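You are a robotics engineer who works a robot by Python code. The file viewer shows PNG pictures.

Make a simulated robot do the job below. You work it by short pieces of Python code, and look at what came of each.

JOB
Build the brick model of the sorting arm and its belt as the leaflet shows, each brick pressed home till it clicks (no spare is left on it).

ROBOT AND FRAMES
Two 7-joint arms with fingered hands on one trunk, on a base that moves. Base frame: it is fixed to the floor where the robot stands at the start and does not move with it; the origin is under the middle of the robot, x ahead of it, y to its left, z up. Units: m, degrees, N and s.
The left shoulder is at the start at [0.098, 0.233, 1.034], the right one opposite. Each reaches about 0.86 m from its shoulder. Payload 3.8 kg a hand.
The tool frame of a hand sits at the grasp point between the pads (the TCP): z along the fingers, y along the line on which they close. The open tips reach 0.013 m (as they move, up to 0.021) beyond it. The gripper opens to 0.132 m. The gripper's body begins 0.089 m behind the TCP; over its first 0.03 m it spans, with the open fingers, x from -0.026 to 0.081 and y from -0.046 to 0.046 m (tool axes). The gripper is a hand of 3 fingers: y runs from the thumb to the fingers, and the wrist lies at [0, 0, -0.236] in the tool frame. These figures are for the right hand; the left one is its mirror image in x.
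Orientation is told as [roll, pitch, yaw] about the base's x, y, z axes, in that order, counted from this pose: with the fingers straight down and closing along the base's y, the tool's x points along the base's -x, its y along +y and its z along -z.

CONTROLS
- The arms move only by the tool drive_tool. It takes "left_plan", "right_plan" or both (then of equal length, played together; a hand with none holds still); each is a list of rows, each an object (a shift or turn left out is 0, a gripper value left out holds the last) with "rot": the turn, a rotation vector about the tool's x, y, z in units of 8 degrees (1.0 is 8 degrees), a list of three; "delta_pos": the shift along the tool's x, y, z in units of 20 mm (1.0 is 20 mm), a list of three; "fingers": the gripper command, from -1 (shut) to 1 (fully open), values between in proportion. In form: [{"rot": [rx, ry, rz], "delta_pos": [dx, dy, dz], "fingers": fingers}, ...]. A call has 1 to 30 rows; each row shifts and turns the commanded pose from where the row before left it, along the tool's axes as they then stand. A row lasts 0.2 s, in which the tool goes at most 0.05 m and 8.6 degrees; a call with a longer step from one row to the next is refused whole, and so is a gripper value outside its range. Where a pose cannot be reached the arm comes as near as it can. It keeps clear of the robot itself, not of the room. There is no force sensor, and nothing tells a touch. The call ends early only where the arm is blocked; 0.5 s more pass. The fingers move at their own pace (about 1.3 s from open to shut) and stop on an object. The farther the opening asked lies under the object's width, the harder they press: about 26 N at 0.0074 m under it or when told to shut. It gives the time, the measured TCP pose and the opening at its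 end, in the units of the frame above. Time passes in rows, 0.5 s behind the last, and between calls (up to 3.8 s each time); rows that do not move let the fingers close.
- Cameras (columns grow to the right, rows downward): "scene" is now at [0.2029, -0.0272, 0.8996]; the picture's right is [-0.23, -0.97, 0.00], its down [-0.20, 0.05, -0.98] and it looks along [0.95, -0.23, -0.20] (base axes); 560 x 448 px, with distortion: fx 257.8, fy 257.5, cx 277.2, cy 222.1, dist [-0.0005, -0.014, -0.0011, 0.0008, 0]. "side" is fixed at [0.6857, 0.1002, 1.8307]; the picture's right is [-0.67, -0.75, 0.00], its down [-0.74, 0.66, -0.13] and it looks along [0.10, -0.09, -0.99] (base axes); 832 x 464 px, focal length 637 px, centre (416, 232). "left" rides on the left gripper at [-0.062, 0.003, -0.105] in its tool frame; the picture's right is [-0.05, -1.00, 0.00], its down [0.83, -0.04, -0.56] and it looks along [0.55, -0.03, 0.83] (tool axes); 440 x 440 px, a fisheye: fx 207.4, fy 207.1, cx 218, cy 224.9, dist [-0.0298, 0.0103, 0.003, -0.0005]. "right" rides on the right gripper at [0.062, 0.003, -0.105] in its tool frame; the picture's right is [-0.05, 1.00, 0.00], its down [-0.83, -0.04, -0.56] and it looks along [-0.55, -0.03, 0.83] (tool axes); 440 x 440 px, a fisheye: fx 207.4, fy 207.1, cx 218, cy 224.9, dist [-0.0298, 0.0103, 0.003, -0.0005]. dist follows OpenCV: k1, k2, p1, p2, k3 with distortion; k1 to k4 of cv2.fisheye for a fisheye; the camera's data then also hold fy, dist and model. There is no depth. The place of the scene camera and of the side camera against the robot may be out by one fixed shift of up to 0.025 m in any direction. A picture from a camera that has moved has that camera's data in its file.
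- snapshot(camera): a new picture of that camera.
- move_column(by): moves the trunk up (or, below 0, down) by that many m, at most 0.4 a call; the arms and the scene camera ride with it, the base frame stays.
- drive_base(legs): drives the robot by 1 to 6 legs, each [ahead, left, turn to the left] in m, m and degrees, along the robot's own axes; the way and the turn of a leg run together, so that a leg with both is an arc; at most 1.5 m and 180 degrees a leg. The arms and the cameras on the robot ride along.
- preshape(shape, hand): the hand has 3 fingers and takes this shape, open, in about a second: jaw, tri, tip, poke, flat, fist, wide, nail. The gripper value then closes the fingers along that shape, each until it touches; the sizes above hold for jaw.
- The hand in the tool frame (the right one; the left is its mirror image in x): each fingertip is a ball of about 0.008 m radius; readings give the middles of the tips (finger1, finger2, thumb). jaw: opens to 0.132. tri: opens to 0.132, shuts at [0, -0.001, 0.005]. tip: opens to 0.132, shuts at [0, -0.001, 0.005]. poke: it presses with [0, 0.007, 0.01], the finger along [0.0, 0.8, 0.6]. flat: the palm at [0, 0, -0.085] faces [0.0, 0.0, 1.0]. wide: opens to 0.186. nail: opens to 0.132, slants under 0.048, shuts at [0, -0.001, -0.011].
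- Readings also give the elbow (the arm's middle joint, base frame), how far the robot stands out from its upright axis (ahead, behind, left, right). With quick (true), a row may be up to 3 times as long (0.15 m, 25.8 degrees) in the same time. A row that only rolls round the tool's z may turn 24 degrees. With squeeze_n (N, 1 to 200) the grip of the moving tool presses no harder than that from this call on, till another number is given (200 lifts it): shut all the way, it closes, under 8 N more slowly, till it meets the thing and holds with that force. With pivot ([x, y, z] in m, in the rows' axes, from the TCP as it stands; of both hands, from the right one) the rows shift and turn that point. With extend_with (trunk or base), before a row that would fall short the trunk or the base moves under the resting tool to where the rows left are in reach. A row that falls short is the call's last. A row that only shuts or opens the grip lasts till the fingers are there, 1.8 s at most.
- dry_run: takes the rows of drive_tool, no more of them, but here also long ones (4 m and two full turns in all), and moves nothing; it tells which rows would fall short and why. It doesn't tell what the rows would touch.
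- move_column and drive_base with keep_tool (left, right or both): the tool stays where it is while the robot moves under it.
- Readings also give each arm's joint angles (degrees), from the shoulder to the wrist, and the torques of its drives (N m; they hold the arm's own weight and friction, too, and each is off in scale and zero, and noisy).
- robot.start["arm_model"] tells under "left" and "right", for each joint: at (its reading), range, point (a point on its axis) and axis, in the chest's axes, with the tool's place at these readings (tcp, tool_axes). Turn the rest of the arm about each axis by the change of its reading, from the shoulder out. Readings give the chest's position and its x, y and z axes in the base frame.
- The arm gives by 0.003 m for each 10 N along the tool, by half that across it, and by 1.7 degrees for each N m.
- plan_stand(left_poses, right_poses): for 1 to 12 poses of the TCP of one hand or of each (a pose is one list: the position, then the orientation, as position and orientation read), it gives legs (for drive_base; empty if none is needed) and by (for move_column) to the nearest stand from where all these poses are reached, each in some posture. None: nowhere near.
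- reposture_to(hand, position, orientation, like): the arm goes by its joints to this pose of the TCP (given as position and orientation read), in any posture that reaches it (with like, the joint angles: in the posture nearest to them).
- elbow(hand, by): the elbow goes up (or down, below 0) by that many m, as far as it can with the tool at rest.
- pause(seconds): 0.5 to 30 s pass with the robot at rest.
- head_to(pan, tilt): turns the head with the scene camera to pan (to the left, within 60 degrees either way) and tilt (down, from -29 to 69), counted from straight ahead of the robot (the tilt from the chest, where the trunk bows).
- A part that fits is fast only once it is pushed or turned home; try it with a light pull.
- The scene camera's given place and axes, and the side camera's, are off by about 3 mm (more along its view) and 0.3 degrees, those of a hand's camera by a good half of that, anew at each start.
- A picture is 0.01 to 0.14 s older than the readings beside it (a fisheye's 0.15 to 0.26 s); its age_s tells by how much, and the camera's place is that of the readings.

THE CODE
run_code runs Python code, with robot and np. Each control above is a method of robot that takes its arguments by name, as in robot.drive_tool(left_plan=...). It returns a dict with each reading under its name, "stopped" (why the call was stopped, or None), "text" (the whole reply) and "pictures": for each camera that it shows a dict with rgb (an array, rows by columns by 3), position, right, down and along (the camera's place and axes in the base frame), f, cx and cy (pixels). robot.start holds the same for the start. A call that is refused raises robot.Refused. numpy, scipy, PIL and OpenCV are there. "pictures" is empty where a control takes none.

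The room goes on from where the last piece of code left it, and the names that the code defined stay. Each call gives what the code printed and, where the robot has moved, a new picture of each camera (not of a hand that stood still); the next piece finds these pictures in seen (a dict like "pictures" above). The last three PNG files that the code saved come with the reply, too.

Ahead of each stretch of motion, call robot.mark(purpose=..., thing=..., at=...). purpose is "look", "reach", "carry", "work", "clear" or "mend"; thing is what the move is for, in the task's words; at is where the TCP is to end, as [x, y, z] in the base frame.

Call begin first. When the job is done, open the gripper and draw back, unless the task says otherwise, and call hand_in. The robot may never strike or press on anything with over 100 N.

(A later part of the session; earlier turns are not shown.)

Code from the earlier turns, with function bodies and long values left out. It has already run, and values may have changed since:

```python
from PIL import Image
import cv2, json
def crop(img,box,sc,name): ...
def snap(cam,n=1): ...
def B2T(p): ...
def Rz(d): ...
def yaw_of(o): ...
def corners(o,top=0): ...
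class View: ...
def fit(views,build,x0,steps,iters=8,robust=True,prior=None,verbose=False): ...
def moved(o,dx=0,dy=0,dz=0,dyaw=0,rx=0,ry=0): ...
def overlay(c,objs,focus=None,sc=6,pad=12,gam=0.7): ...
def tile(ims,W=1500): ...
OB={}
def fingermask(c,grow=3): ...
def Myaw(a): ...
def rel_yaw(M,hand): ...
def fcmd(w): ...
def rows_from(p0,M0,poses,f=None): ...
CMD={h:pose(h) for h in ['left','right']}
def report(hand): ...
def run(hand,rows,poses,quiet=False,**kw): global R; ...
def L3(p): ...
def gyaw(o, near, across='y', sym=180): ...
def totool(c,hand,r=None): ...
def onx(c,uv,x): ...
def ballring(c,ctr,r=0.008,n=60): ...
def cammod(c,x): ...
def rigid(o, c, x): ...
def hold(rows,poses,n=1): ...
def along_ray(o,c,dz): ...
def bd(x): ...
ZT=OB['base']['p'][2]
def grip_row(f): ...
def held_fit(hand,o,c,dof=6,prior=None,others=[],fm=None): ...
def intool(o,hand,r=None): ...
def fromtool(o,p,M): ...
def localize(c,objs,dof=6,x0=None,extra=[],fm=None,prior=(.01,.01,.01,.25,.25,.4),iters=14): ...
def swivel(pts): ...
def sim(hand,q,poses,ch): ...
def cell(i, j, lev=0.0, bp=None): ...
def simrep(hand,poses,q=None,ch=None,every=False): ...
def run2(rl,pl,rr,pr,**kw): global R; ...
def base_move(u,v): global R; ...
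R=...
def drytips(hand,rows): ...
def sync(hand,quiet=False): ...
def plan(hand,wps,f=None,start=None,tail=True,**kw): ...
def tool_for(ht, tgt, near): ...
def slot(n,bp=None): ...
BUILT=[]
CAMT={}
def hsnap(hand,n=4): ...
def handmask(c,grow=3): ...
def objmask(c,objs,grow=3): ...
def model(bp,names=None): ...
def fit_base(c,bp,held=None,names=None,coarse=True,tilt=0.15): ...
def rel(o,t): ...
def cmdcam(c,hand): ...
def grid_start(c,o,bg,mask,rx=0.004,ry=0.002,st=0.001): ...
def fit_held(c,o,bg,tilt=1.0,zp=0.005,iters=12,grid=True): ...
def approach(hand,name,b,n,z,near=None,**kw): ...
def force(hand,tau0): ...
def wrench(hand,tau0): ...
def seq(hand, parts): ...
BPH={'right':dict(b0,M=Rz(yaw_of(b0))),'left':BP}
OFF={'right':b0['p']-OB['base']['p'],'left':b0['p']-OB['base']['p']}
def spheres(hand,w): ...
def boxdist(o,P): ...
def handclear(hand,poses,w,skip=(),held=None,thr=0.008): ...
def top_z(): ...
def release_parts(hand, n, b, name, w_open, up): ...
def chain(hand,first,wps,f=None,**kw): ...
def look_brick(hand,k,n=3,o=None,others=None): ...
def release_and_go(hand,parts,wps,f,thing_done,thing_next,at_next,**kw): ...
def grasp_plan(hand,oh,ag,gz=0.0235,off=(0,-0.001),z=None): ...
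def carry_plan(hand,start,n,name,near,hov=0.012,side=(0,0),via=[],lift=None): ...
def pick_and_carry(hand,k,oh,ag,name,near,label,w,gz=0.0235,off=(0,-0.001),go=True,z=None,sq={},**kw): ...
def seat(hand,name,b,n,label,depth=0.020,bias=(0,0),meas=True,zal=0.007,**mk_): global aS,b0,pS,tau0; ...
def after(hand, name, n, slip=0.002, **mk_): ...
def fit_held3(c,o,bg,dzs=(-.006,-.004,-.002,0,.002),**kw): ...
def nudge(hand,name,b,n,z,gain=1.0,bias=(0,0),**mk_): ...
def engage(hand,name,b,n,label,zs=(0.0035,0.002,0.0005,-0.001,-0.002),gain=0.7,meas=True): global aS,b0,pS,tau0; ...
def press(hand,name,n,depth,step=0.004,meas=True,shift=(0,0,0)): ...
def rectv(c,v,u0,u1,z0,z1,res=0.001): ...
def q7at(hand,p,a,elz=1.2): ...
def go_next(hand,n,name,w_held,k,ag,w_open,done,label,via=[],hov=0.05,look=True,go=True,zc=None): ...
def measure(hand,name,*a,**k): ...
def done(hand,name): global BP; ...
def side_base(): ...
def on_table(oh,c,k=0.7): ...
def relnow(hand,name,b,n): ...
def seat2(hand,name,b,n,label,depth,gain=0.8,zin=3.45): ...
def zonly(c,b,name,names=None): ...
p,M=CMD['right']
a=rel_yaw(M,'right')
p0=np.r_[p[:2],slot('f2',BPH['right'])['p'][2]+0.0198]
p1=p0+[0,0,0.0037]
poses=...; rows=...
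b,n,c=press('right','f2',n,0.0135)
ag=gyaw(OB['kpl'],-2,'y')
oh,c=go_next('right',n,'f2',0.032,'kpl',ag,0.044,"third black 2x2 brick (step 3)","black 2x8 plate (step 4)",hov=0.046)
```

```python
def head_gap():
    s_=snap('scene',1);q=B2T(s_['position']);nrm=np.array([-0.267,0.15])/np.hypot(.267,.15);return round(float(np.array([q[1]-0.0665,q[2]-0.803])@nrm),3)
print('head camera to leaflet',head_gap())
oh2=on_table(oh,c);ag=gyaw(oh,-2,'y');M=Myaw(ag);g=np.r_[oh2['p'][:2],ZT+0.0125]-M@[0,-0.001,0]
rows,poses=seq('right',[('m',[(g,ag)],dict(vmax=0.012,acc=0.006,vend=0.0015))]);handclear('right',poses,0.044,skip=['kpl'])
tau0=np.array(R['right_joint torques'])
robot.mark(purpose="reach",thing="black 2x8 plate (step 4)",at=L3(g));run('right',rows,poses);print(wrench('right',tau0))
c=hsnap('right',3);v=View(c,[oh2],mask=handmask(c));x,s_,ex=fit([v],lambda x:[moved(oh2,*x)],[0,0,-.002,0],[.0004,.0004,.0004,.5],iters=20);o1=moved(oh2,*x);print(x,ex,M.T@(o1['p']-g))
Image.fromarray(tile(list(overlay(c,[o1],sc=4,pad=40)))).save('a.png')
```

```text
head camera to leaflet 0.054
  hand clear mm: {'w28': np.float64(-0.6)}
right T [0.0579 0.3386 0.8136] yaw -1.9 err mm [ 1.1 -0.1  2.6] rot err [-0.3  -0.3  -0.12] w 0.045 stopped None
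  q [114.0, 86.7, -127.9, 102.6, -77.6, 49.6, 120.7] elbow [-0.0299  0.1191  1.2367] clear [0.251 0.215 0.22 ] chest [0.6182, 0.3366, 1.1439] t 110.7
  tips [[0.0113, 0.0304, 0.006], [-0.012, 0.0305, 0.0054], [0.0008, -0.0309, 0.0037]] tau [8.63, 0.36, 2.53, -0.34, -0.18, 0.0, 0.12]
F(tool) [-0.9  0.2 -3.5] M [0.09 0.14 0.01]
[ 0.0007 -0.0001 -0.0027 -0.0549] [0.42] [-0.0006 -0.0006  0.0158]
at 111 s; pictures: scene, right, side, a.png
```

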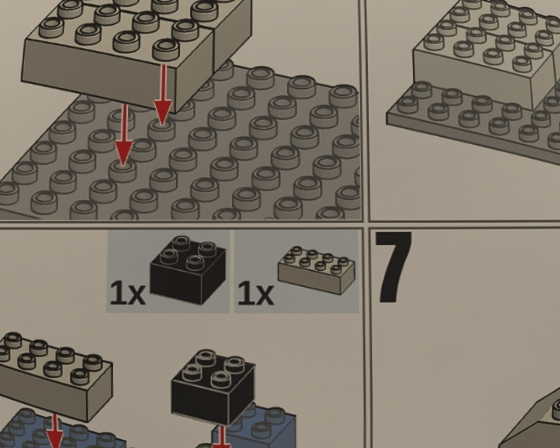

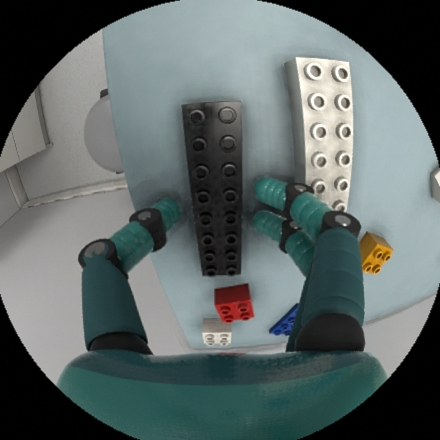

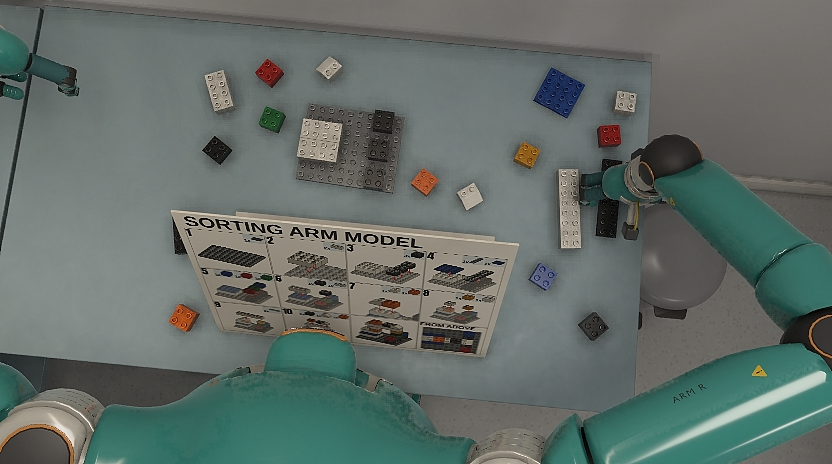

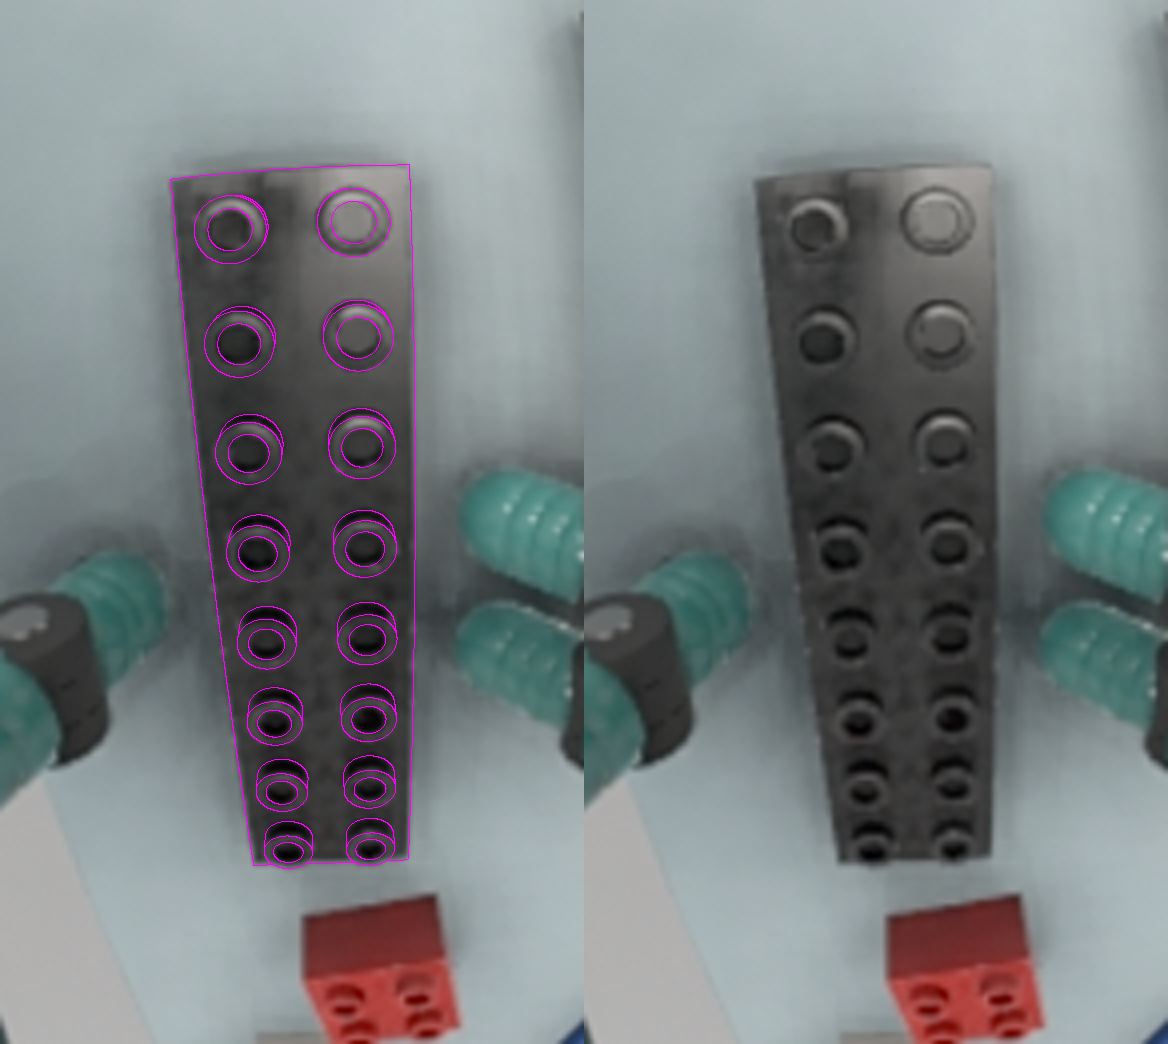

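```python
rows,poses=seq('right',[('m',[(g-[0,0,0.001],ag)],dict(tail=False)),('g',-1),('m',[(g+[0,0,0.02],ag)],dict(vmax=0.008,acc=0.005,vend=0.002))])
run('right',rows,poses);print(len(rows))
c=hsnap('right',3);p,M=CMD['right'];nn=dict(oh2,p=np.array([-0.0006,-0.001,0.0153]),M=M.T@oh2['M'])
o1,s_,ex=fit_held(c,fromtool(nn,p,M),[],tilt=2);n=dict(o1,p=M.T@(o1['p']-p),M=M.T@o1['M']);print(n['p'],np.degrees(n['M'][:2,2]),ex)
Image.fromarray(tile(list(overlay(c,[o1],sc=4,pad=30)))).save('a.png')
```

```text
right T [0.0566 0.3378 0.8327] yaw -1.9 err mm [-0.4 -0.4  1.7] rot err [-0.1   0.1  -0.12] w 0.003 stopped None
  q [113.2, 89.8, -122.4, 104.1, -78.9, 54.8, 121.1] elbow [-0.0363  0.1089  1.2341] clear [0.253 0.216 0.219] chest [0.6193, 0.3349, 1.1426] t 112.8
  tips [[0.012, 0.011, 0.0046], [-0.0119, 0.0118, 0.0051], [-0.0003, -0.0082, 0.0042]] tau [10.29, 1.18, 3.89, -0.8, -0.15, 0.09, 0.02]
8
[-0.0013 -0.0018  0.015 ] [ 0.7491 -2.14  ] 0.06
at 113 s; pictures: scene, right, side, a.png
```

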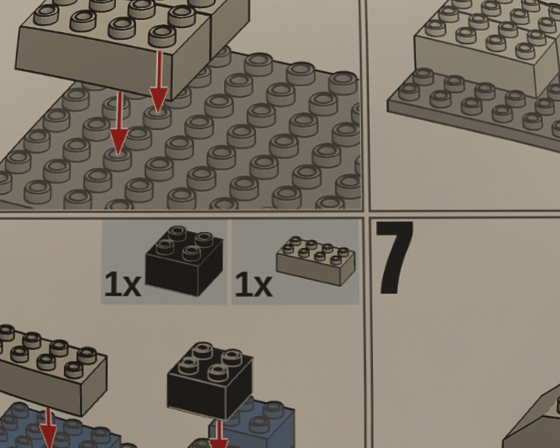

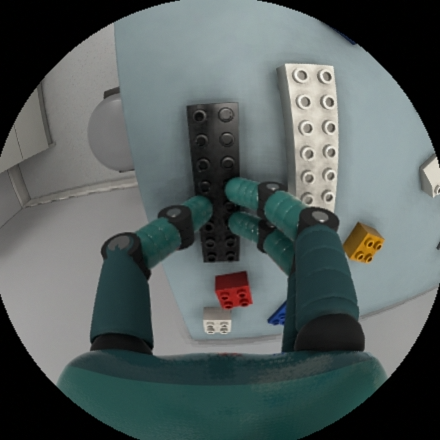

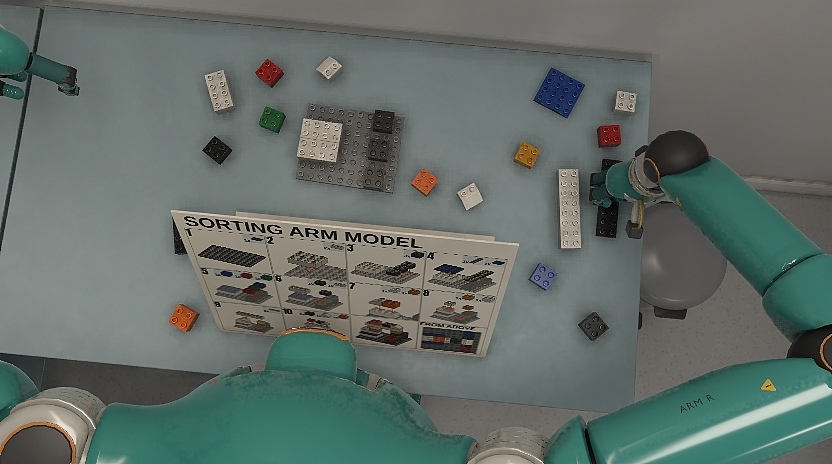

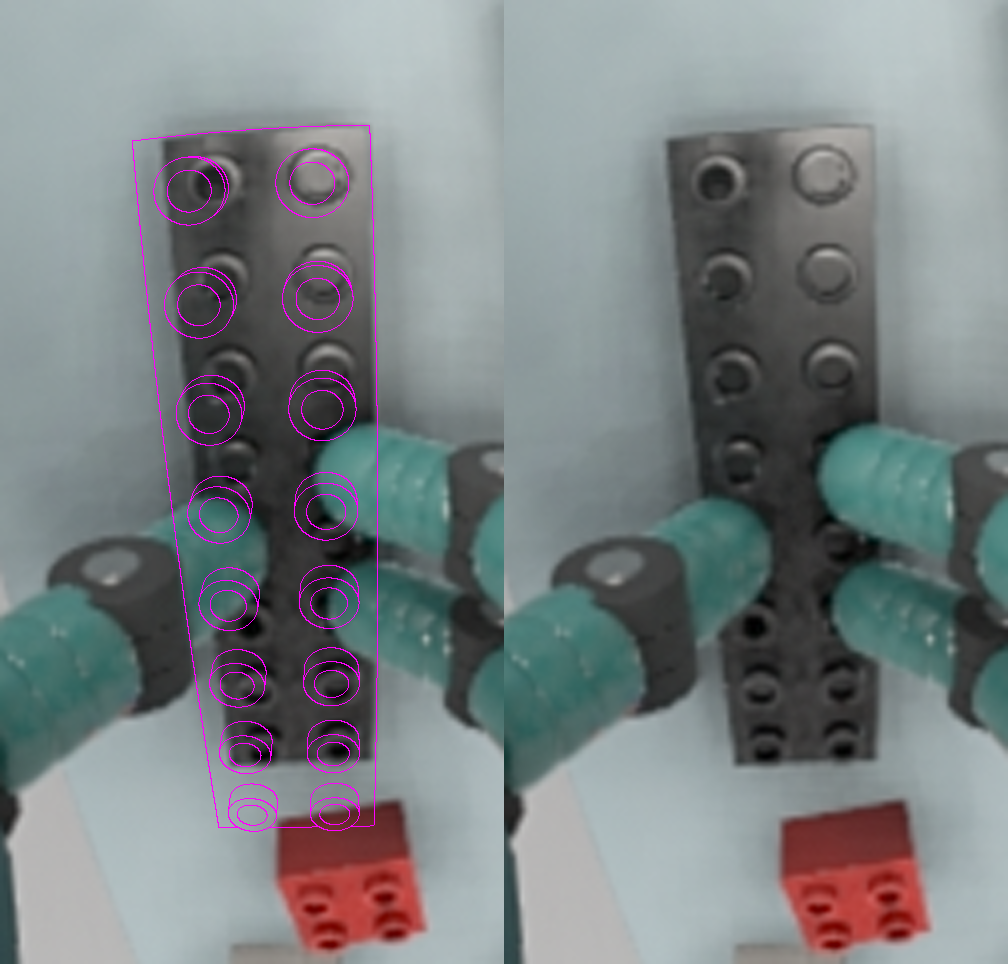

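```python
v=View(c,[oh2],mask=handmask(c));x,s_,ex=fit([v],lambda x:[moved(oh2,*x)],[0,0,-.001,0],[.0004,.0004,.0004,.5],iters=20);o1=moved(oh2,*x);print(x,ex)
o1=on_table(o1,c);ag=gyaw(o1,-2,'y');M=Myaw(ag);g=np.r_[o1['p'][:2],ZT+0.012]-M@[-0.001,-0.001,0]
robot.mark(purpose="mend",thing="black 2x8 plate (step 4): grip it gently",at=L3(g))
rows,poses=seq('right',[('g',fcmd(0.040)),('m',[(g,ag)],dict(vmax=0.010,acc=0.006,vend=0.0015)),('g',-1)])
run('right',rows,poses,squeeze_n=8);print(len(rows),wrench('right',tau0))
c=hsnap('right',3);v=View(c,[o1],mask=handmask(c));x,s_,ex=fit([v],lambda x:[moved(o1,*x)],[0,0,-.003,0,0,0],[.0004,.0004,.0004,.5,.5,.5],iters=20);o2=moved(o1,*x);print(x,ex,M.T@(o2['p']-g))
Image.fromarray(tile(list(overlay(c,[o2],sc=4,pad=40)))).save('a.png')
```

```text
[ 0.0011 -0.0006  0.0003  0.0341] [0.38]
right T [0.0581 0.3375 0.8146] yaw -2.0 err mm [0.1 0.5 4.1] rot err [ 0.1  -0.1   0.01] w 0.0295 stopped None
  q [110.7, 88.1, -122.5, 103.2, -79.7, 52.2, 121.9] elbow [-0.0322  0.114   1.2271] clear [0.25  0.214 0.219] chest [0.6183, 0.3359, 1.141] t 115.1
  tips [[0.0118, 0.0219, 0.005], [-0.0116, 0.0223, 0.0054], [-0.0002, -0.0236, 0.004]] tau [8.8, 0.46, 1.46, 0.27, 0.04, -0.16, 0.09]
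7 F(tool) [-2.4 -0.1 -4.2] M [0.34 0.46 0.04]
[-0.0011 -0.0004 -0.0034 -0.0566 -0.8416  0.1259] [0.42] [-0.0006 -0.0021  0.0155]
at 115 s; pictures: scene, right, side, a.png
```

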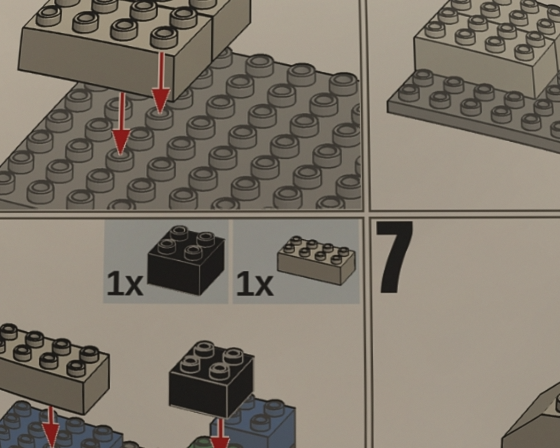

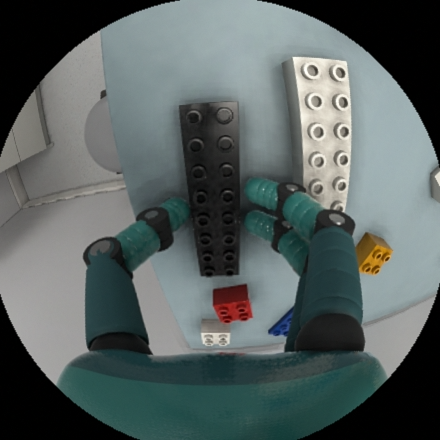

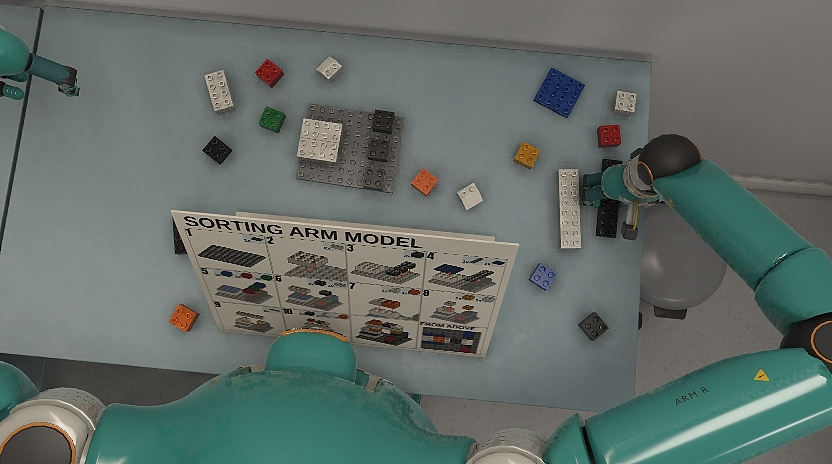

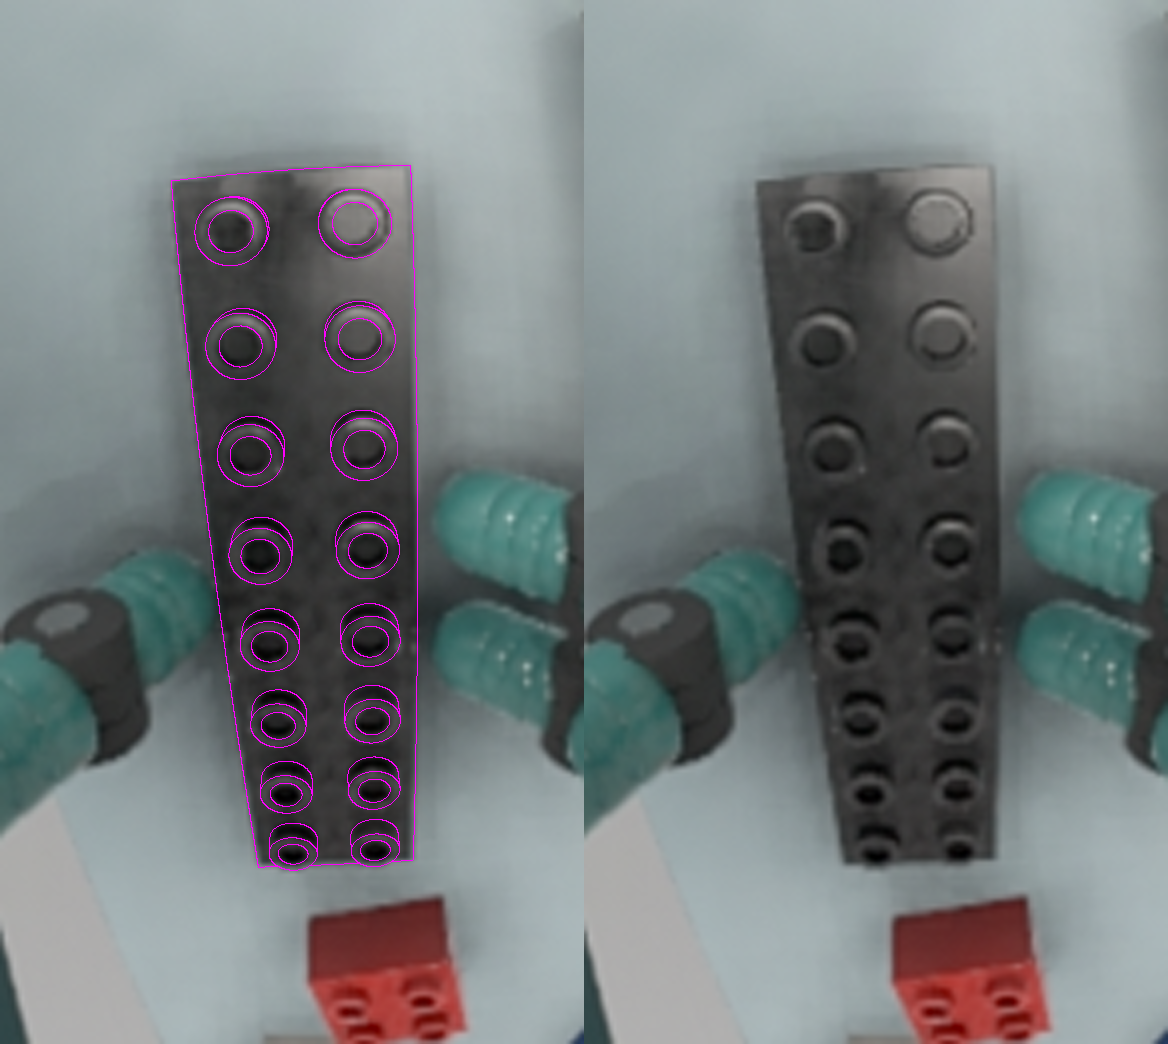

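```python
R=robot.pause(seconds=0.6);report('right');print(wrench('right',tau0))
c=hsnap('right',3);v=View(c,[o2],mask=handmask(c));x,s_,ex=fit([v],lambda x:[moved(o2,*x)],[0]*6,[.0004,.0004,.0004,.5,.5,.5],iters=20);o3=moved(o2,*x);print(x,ex,M.T@(o3['p']-g))
Image.fromarray(tile(list(overlay(c,[o3],sc=4,pad=40)))).save('a.png')
```

```text
right T [0.0583 0.3376 0.8143] yaw -1.9 err mm [0.3 0.5 3.8] rot err [-0.   -0.2  -0.09] w 0.028 stopped None
  q [110.7, 88.1, -122.5, 103.2, -79.8, 52.2, 121.8] elbow [-0.0322  0.114   1.2271] clear [0.25  0.214 0.219] chest [0.6184, 0.3359, 1.141] t 115.7
  tips [[0.0116, 0.0204, 0.0048], [-0.0116, 0.0195, 0.0052], [-0.001, -0.0233, 0.0037]] tau [6.81, 1.25, 1.94, -0.58, 0.19, -0.21, 0.04]
F(tool) [-1.3  2.4 -6.4] M [1.13 0.14 0.08]
[-0.0002 -0.     -0.0005  0.1325  0.2071 -0.0029] [0.45] [-0.0005 -0.0023  0.016 ]
at 116 s; pictures: scene, side, a.png
```

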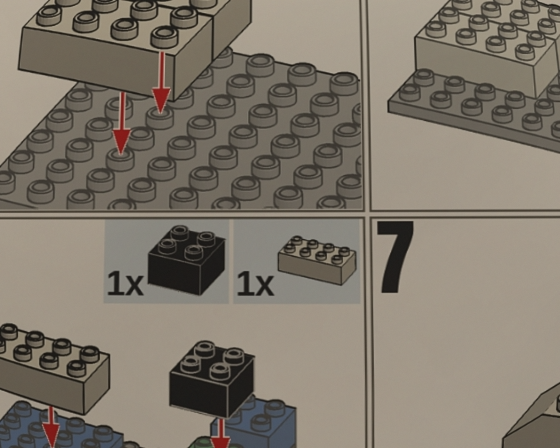

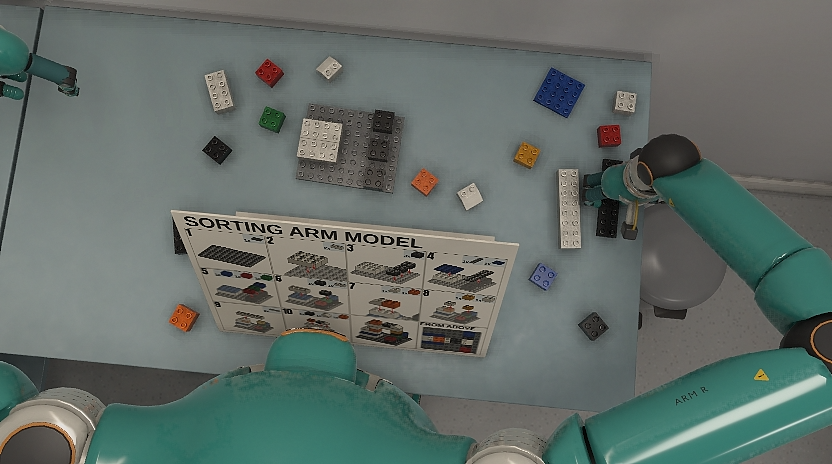

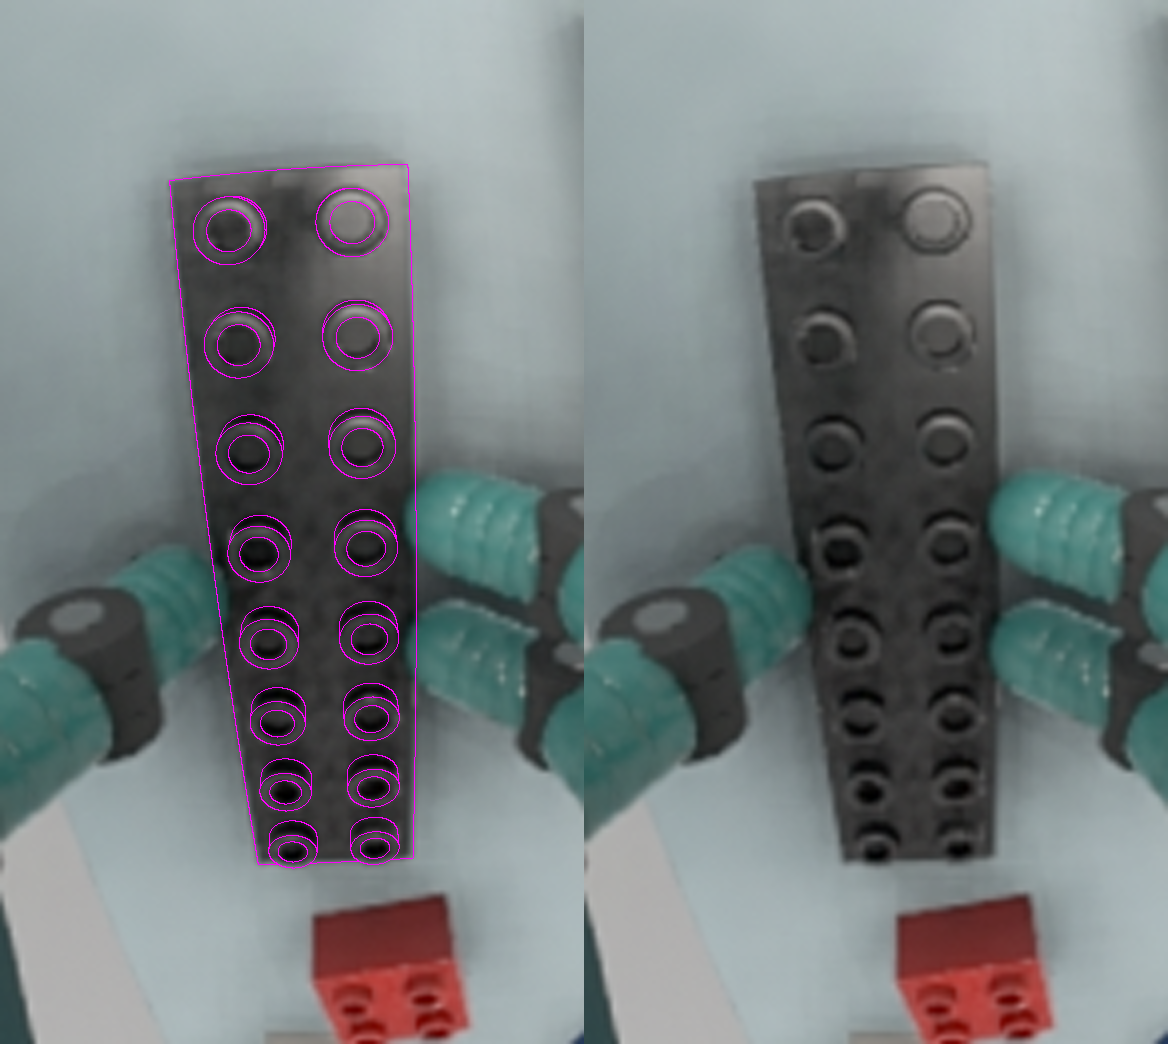

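```python
robot.mark(purpose="carry",thing="black 2x8 plate (step 4)",at=L3(slot('kp')['p']+[0,0,0.016]))
rows,poses=plan('right',[(g+[0,0,0.018],ag)],vmax=0.005,acc=0.003,vend=0.002);run('right',rows,poses);print(len(rows))
c=hsnap('right',3);p,M=CMD['right'];nn=dict(o3,p=np.array([-0.0005,-0.002,0.016]),M=M.T@o3['M'])
o1,s_,ex=fit_held3(c,fromtool(nn,p,M),[],dzs=(0,0.002,0.004),tilt=4);n=dict(o1,p=M.T@(o1['p']-p),M=M.T@o1['M']);print(n['p'],np.degrees(n['M'][:2,2]),ex)
Image.fromarray(tile(list(overlay(c,[o1],sc=4,pad=30)))).save('a.png')
```

```text
right T [0.0585 0.3371 0.8282] yaw -1.9 err mm [ 0.1  1.1 -0.3] rot err [-0.2   0.   -0.09] w 0.0001 stopped None
  q [112.2, 89.6, -121.6, 104.0, -79.1, 54.6, 121.3] elbow [-0.0363  0.1086  1.2351] clear [0.252 0.215 0.219] chest [0.6185, 0.3354, 1.1409] t 117.5
  tips [[0.0125, 0.0048, 0.0061], [-0.012, 0.0056, 0.0053], [0.0, -0.0064, 0.0046]] tau [10.47, 1.62, 4.04, -0.78, -0.14, 0.09, 0.12]
7
[0.0019 0.0002 0.0173] [-1.4855  0.2982] 0.06
at 117 s; pictures: scene, right, side, a.png
```

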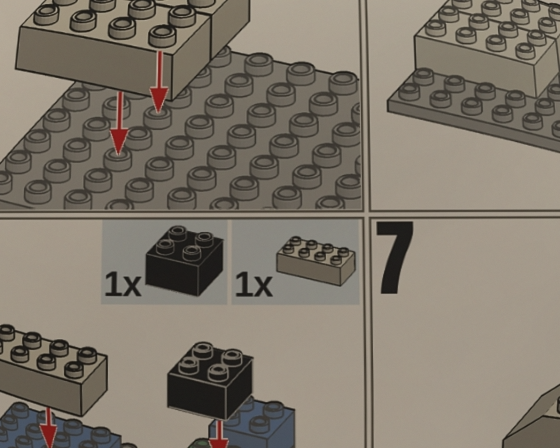

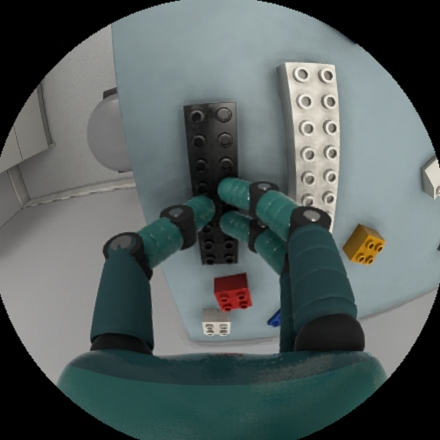

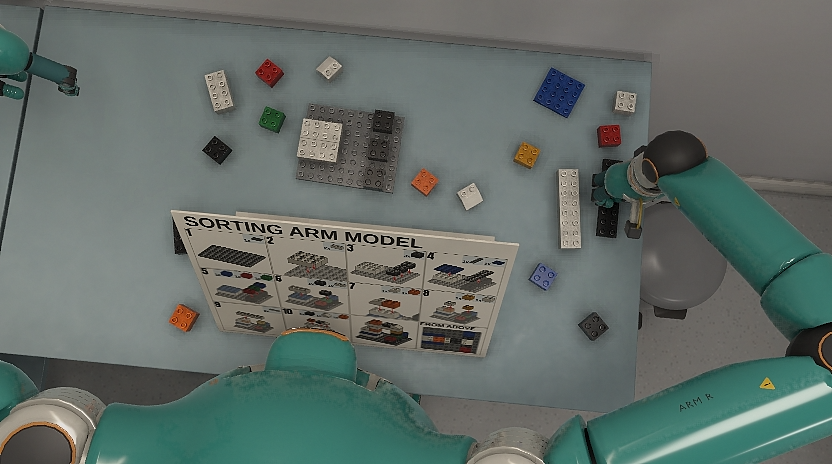

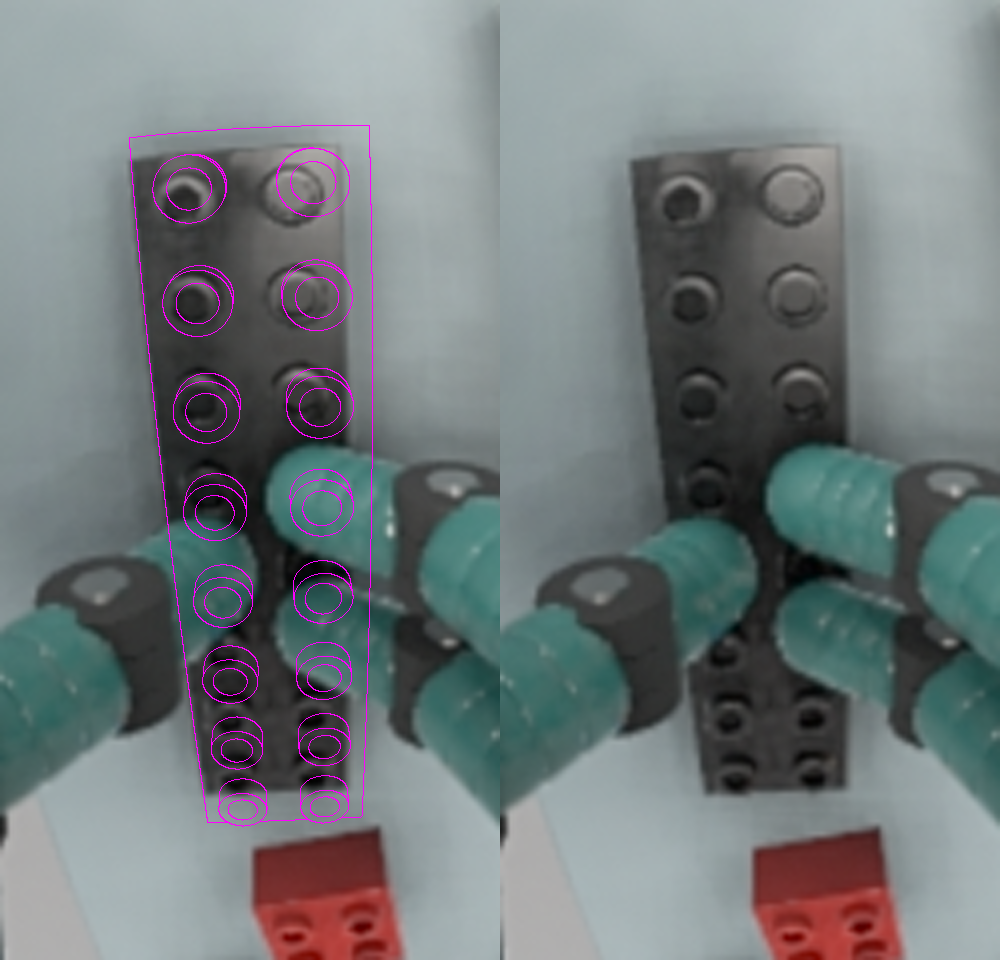

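```python
v=View(c,[o3],mask=handmask(c));o1=moved(o3,0,0,ZT-o3['p'][2]);o1['M']=Rz(yaw_of(o1));x,s_,ex=fit([v],lambda x:[moved(o1,*x)],[0,0,0,0],[.0004,.0004,.0004,.5],iters=20);o1=moved(o1,*x);print(x,ex);okp=on_table(o1,c)
ag=gyaw(okp,-2,'y');M=Myaw(ag);hv=np.r_[okp['p'][:2],ZT+0.053]-M@[-0.001,-0.001,0]
robot.mark(purpose="mend",thing="black 2x8 plate (step 4): change to the nail pinch",at=L3(hv))
rows,poses=plan('right',[(hv,ag)],tail=False,vmax=0.02);run('right',rows,poses,quiet=True)
R=robot.preshape(shape='nail',hand='right');report('right')
rows,poses=plan('right',[(hv-[0,0,0.008],ag)],f=fcmd(0.042),vmax=0.002);run('right',rows,poses);print(len(rows))
R=robot.pause(seconds=0.5);report('right')
c=hsnap('right',3);crop(np.clip(255*(c['img']/220)**0.7,0,255).astype(np.uint8),(100,120,340,330),6,'a.png')
```

```text
[ 0.0006 -0.0001 -0.     -0.0764] [0.4]
right T [0.0552 0.3383 0.8523] yaw -1.9 err mm [-0.8 -1.5  0.8] rot err [-0.2   0.   -0.09] w 0.1313 stopped None
  q [113.5, 89.8, -122.0, 103.5, -77.6, 56.6, 120.1] elbow [-0.0395  0.1043  1.2464] clear [0.26  0.218 0.22 ] chest [0.6162, 0.3386, 1.1477] t 119.5
  tips [[0.0119, 0.0703, 0.0066], [-0.012, 0.0697, 0.0072], [-0.0009, -0.07, 0.0064]] tau [10.31, 1.27, 4.33, -0.8, -0.06, -0.01, 0.03]
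right T [0.0569 0.3367 0.8437] yaw -1.9 err mm [-0.6  0.9  0.2] rot err [-0.1   0.1  -0.09] w 0.0469 stopped None
  q [112.5, 89.3, -122.1, 103.3, -77.8, 55.5, 120.2] elbow [-0.0363  0.1044  1.2411] clear [0.259 0.217 0.219] chest [0.6162, 0.3386, 1.1477] t 121.4
  tips [[0.0128, 0.028, -0.0104], [-0.0123, 0.028, -0.0106], [0.0004, -0.0356, -0.0049]] tau [10.59, 2.03, 3.7, -1.3, -0.13, 0.01, 0.13]
7
right T [0.0569 0.3367 0.8437] yaw -2.0 err mm [-0.6  0.9  0.2] rot err [-0.1   0.1   0.01] w 0.0443 stopped None
  q [112.5, 89.3, -122.1, 103.3, -77.8, 55.6, 120.2] elbow [-0.0363  0.1044  1.2411] clear [0.259 0.217 0.219] chest [0.6162, 0.3386, 1.1477] t 121.9
  tips [[0.0128, 0.028, -0.0104], [-0.0118, 0.0265, -0.0116], [0.0002, -0.0324, -0.01]] tau [10.72, 1.17, 3.78, -1.12, -0.1, 0.06, 0.14]
at 122 s; pictures: scene, right, side, a.png
```

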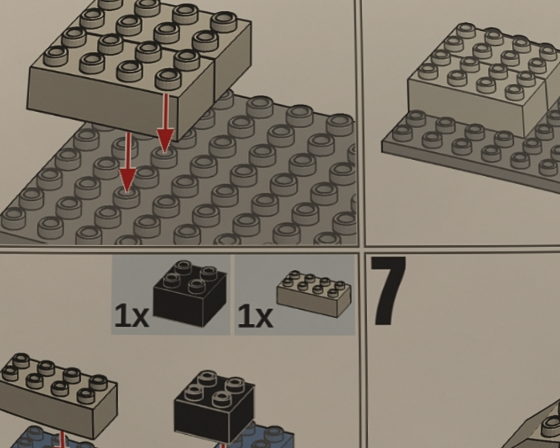

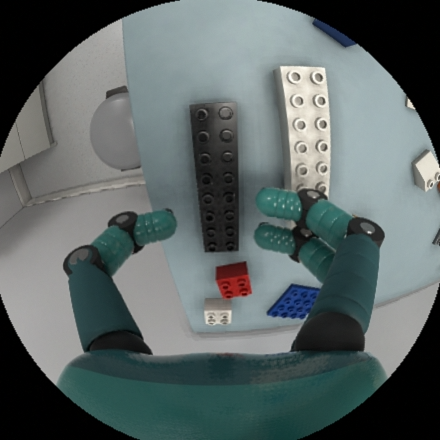

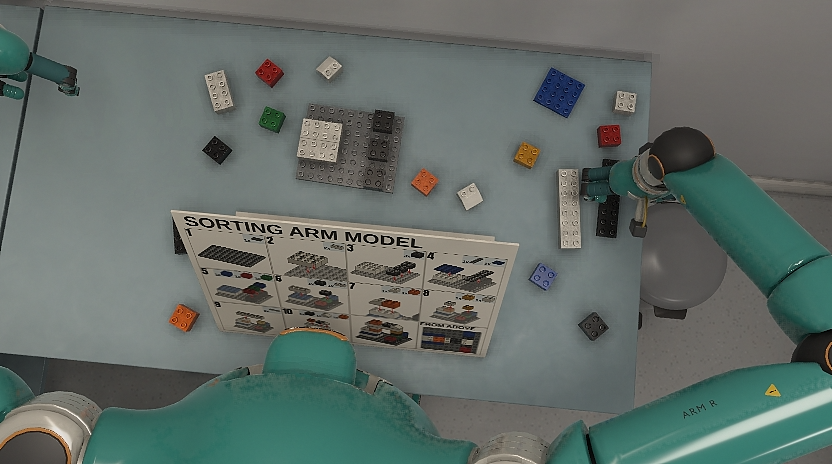

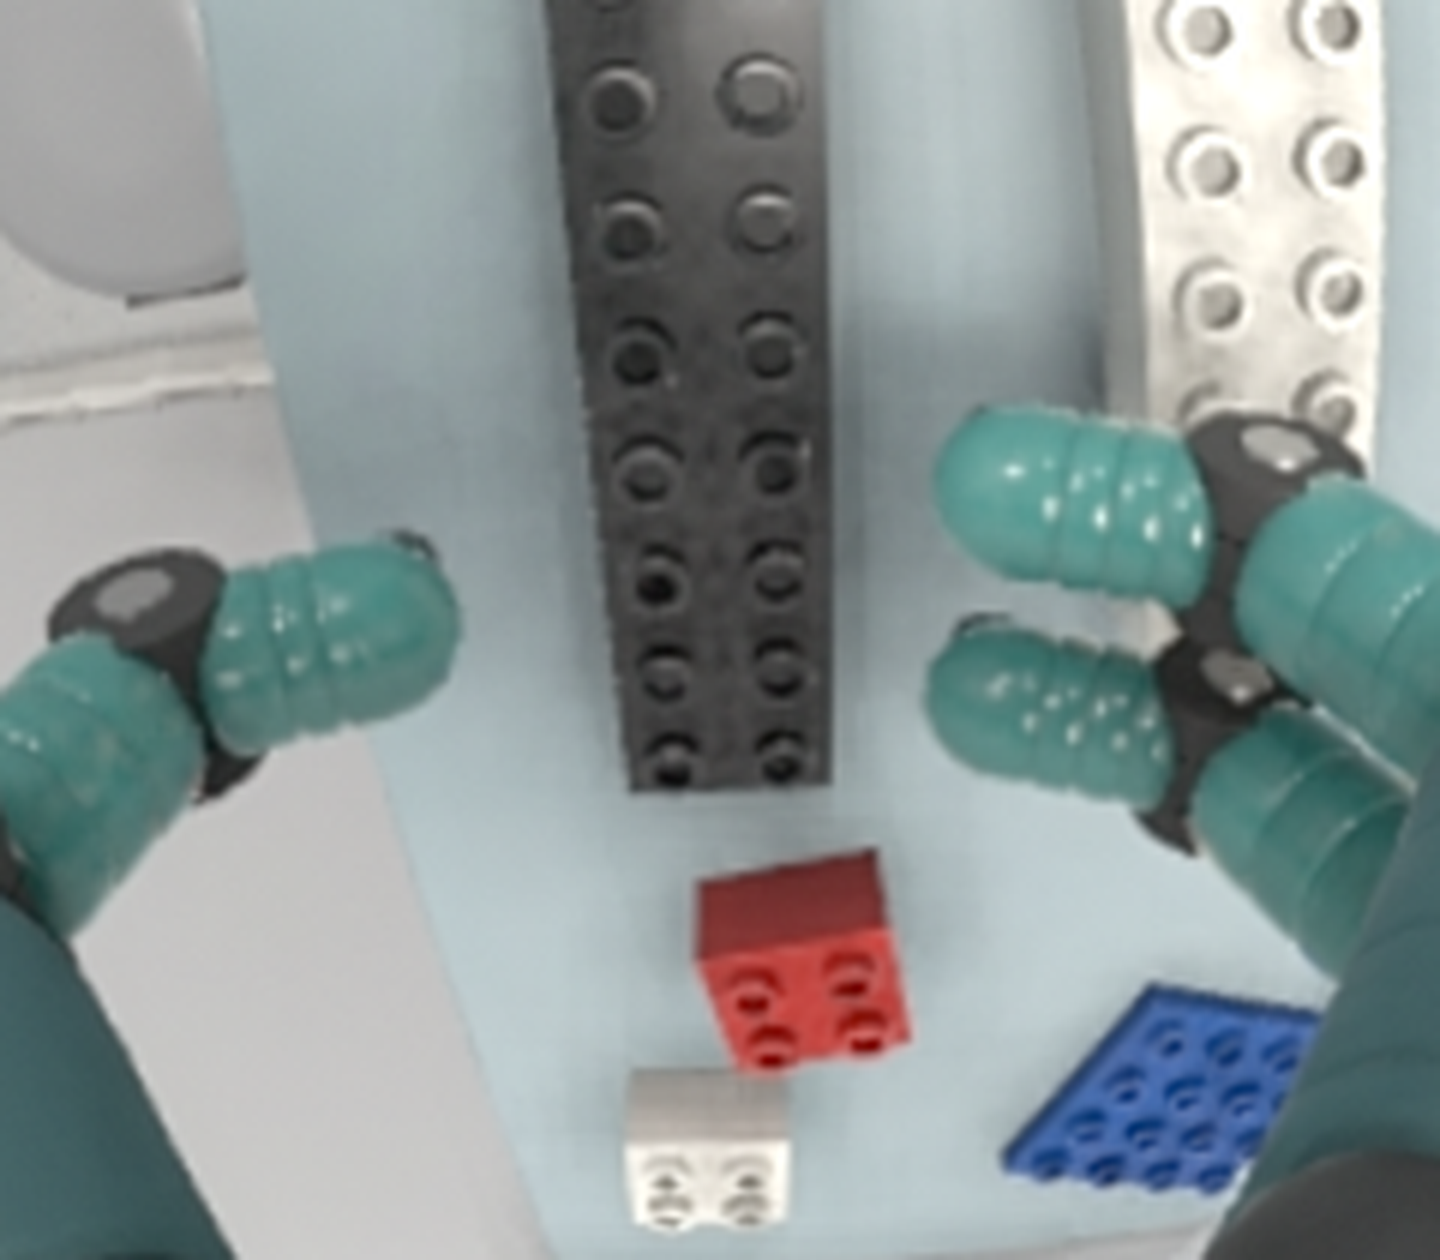

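```python
ct=dict(c,**{k:CAMT['right'][k] for k in ('position','right','down','along')})
print('f1 DIP,PIP',onx(ct,[(313.3,194.5),(368,231)],0.0215),'f1 DIP outer',onx(ct,[(327.5,198)],0.0215),'f2 DIP',onx(ct,[(305,232)],-0.0025))
print('thumb DIP',onx(ct,[(122,219)],0.0095),'outer',onx(ct,[(108,222)],0.0095))
print('tips inner',onx(ct,[(255.5,200)],0.0105),onx(ct,[(254,235)],-0.0135),onx(ct,[(177,223)],-0.0015))
print('nail',onx(ct,[(169.5,210)],0.002),onx(ct,[(262,223.5)],-0.010))
p,M=CMD['right'];o=moved(OB['w28'],*OFF['right']);v=View(c,[o],mask=handmask(c));x,s_,ex=fit([v],lambda x:[moved(o,*x)],[0,0,0,0],[.0004,.0004,.0004,.5],iters=20);o28=moved(o,*x);print(x,ex)
print('w28 corners in tool',(corners(o28)[4:]-p)@M)
v=View(c,[okp],mask=handmask(c));x,s_,ex=fit([v],lambda x:[moved(okp,*x)],[0,0,0,0],[.0004,.0004,.0004,.5],iters=20);print(x,ex,'plate corners',(corners(moved(okp,*x))[4:]-p)@M)
```

```text
f1 DIP,PIP [[ 0.0215  0.0464 -0.0228]
 [ 0.0215  0.0585 -0.0539]] f1 DIP outer [[ 0.0215  0.0526 -0.0265]] f2 DIP [[-0.0025  0.0474 -0.0199]]
thumb DIP [[ 0.0095 -0.0515 -0.0176]] outer [[ 0.0095 -0.0598 -0.0199]]
tips inner [[ 0.0105  0.021  -0.006 ]] [[-0.0135  0.0213 -0.0055]] [[-0.0015 -0.0236 -0.0071]]
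nail [[ 0.002  -0.0294  0.0026]] [[-0.01    0.0272  0.0014]]
[ 0.0003 -0.     -0.0005 -0.2362] [0.85]
w28 corners in tool [[-0.0345  0.0899  0.0263]
 [ 0.0924  0.0735  0.0263]
 [ 0.0883  0.0418  0.0263]
 [-0.0386  0.0582  0.0263]]
[ 0.0004  0.0006 -0.0008  0.063 ] [0.42] plate corners [[ 0.0632 -0.0164  0.0394]
 [-0.0648 -0.0162  0.0394]
 [-0.0648  0.0158  0.0394]
 [ 0.0632  0.0156  0.0394]]
at 122 s; pictures: none, as the robot has not moved
```

```python
p,M=CMD['right'];tau0=np.array(R['right_joint torques'])
offs=[(-.0015,.008),(-.003,.018),(-.004,.028),(-.0042,.034),(-.0045,.038),(-.006,.0405),(-.008,.0425),(-.008,.0445),(-.008,.0458)]
poses=[(p+M@[0,dy,dz],M) for dy,dz in offs];rows=rows_from(p,M,poses);g=poses[-1][0]
rows+=[{'delta_pos':[0,0,0.005],'rot':[0,0,0]},grip_row(-1)];poses+=[(g-[0,0,.0001],M)]*2
robot.mark(purpose="reach",thing="black 2x8 plate (step 4)",at=L3(g))
run('right',rows,poses,squeeze_n=5);R=robot.pause(seconds=0.6);report('right');print(wrench('right',tau0))
c=hsnap('right',3);p,M=CMD['right'];nn=dict(okp,p=np.array([-0.001,-0.001,0.002]),M=M.T@okp['M'])
def handmask(c,grow=3):
    m=fingermask(c,grow).astype(np.uint8);p,M=c['tool'];tips=c['tips'];w=tips[:2,1].mean()-tips[2,1]-0.016
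    dy=np.interp(w,[0.0,0.028,0.048,0.08,0.132],[.017,.013,.009,.005,-.002]);nail=tips[:,2].mean()<-0.004
    if nail: dy=0.0195
    for t in tips:
        sg=np.sign(t[1]);dip=t+[0,sg*dy,-np.sqrt(0.023**2-dy**2)];pip=dip+[0,sg*0.015,-0.029]
        for b_,r in ((dip,0.0135),(pip,0.016),((dip+pip)/2,0.011)):
            cv2.fillConvexPoly(m,np.round(ballring(c,M@b_+p,r,24)).astype(np.int32),1)
    m[350:]=1
    return m>0
o1,s_,ex=fit_held3(c,fromtool(nn,p,M),[],dzs=(-0.002,0,0.002),tilt=4);n=dict(o1,p=M.T@(o1['p']-p),M=M.T@o1['M']);print(n['p'],np.degrees(n['M'][:2,2]),ex)
Image.fromarray(tile(list(overlay(c,[o1],sc=4,pad=30)))).save('a.png')
```

```text
right T [0.0486 0.3376 0.798 ] yaw -1.9 err mm [-0.1 -0.3  0.4] rot err [-0.1   0.   -0.09] w 0.0272 stopped None
  q [105.9, 85.7, -122.5, 99.9, -78.8, 49.1, 119.6] elbow [-0.0303  0.1182  1.2243] clear [0.251 0.221 0.228] chest [0.6162, 0.3386, 1.1477] t 125.2
  tips [[0.012, 0.0204, -0.0104], [-0.0117, 0.0213, -0.0111], [-0.0001, -0.0239, -0.0121]] tau [10.67, 2.93, 3.47, -0.81, -0.12, 0.09, 0.05]
right T [0.0485 0.3376 0.7984] yaw -2.0 err mm [-0.2 -0.3  0.8] rot err [-0.1  -0.    0.01] w 0.027 stopped None
  q [105.9, 85.7, -122.5, 99.9, -78.8, 49.1, 119.6] elbow [-0.0303  0.1182  1.2243] clear [0.251 0.221 0.228] chest [0.6162, 0.3387, 1.1478] t 125.8
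  tips [[0.012, 0.0204, -0.0104], [-0.0119, 0.0199, -0.0108], [-0.0001, -0.0239, -0.0121]] tau [10.48, 2.85, 3.09, -0.74, -0.11, 0.03, 0.09]
F(tool) [-3.2  1.7  1.2] M [0.43 0.76 0.05]
[-0.001  -0.0022 -0.0008] [0.0496 0.2818] 0.47
at 126 s; pictures: scene, right, side, a.png
```

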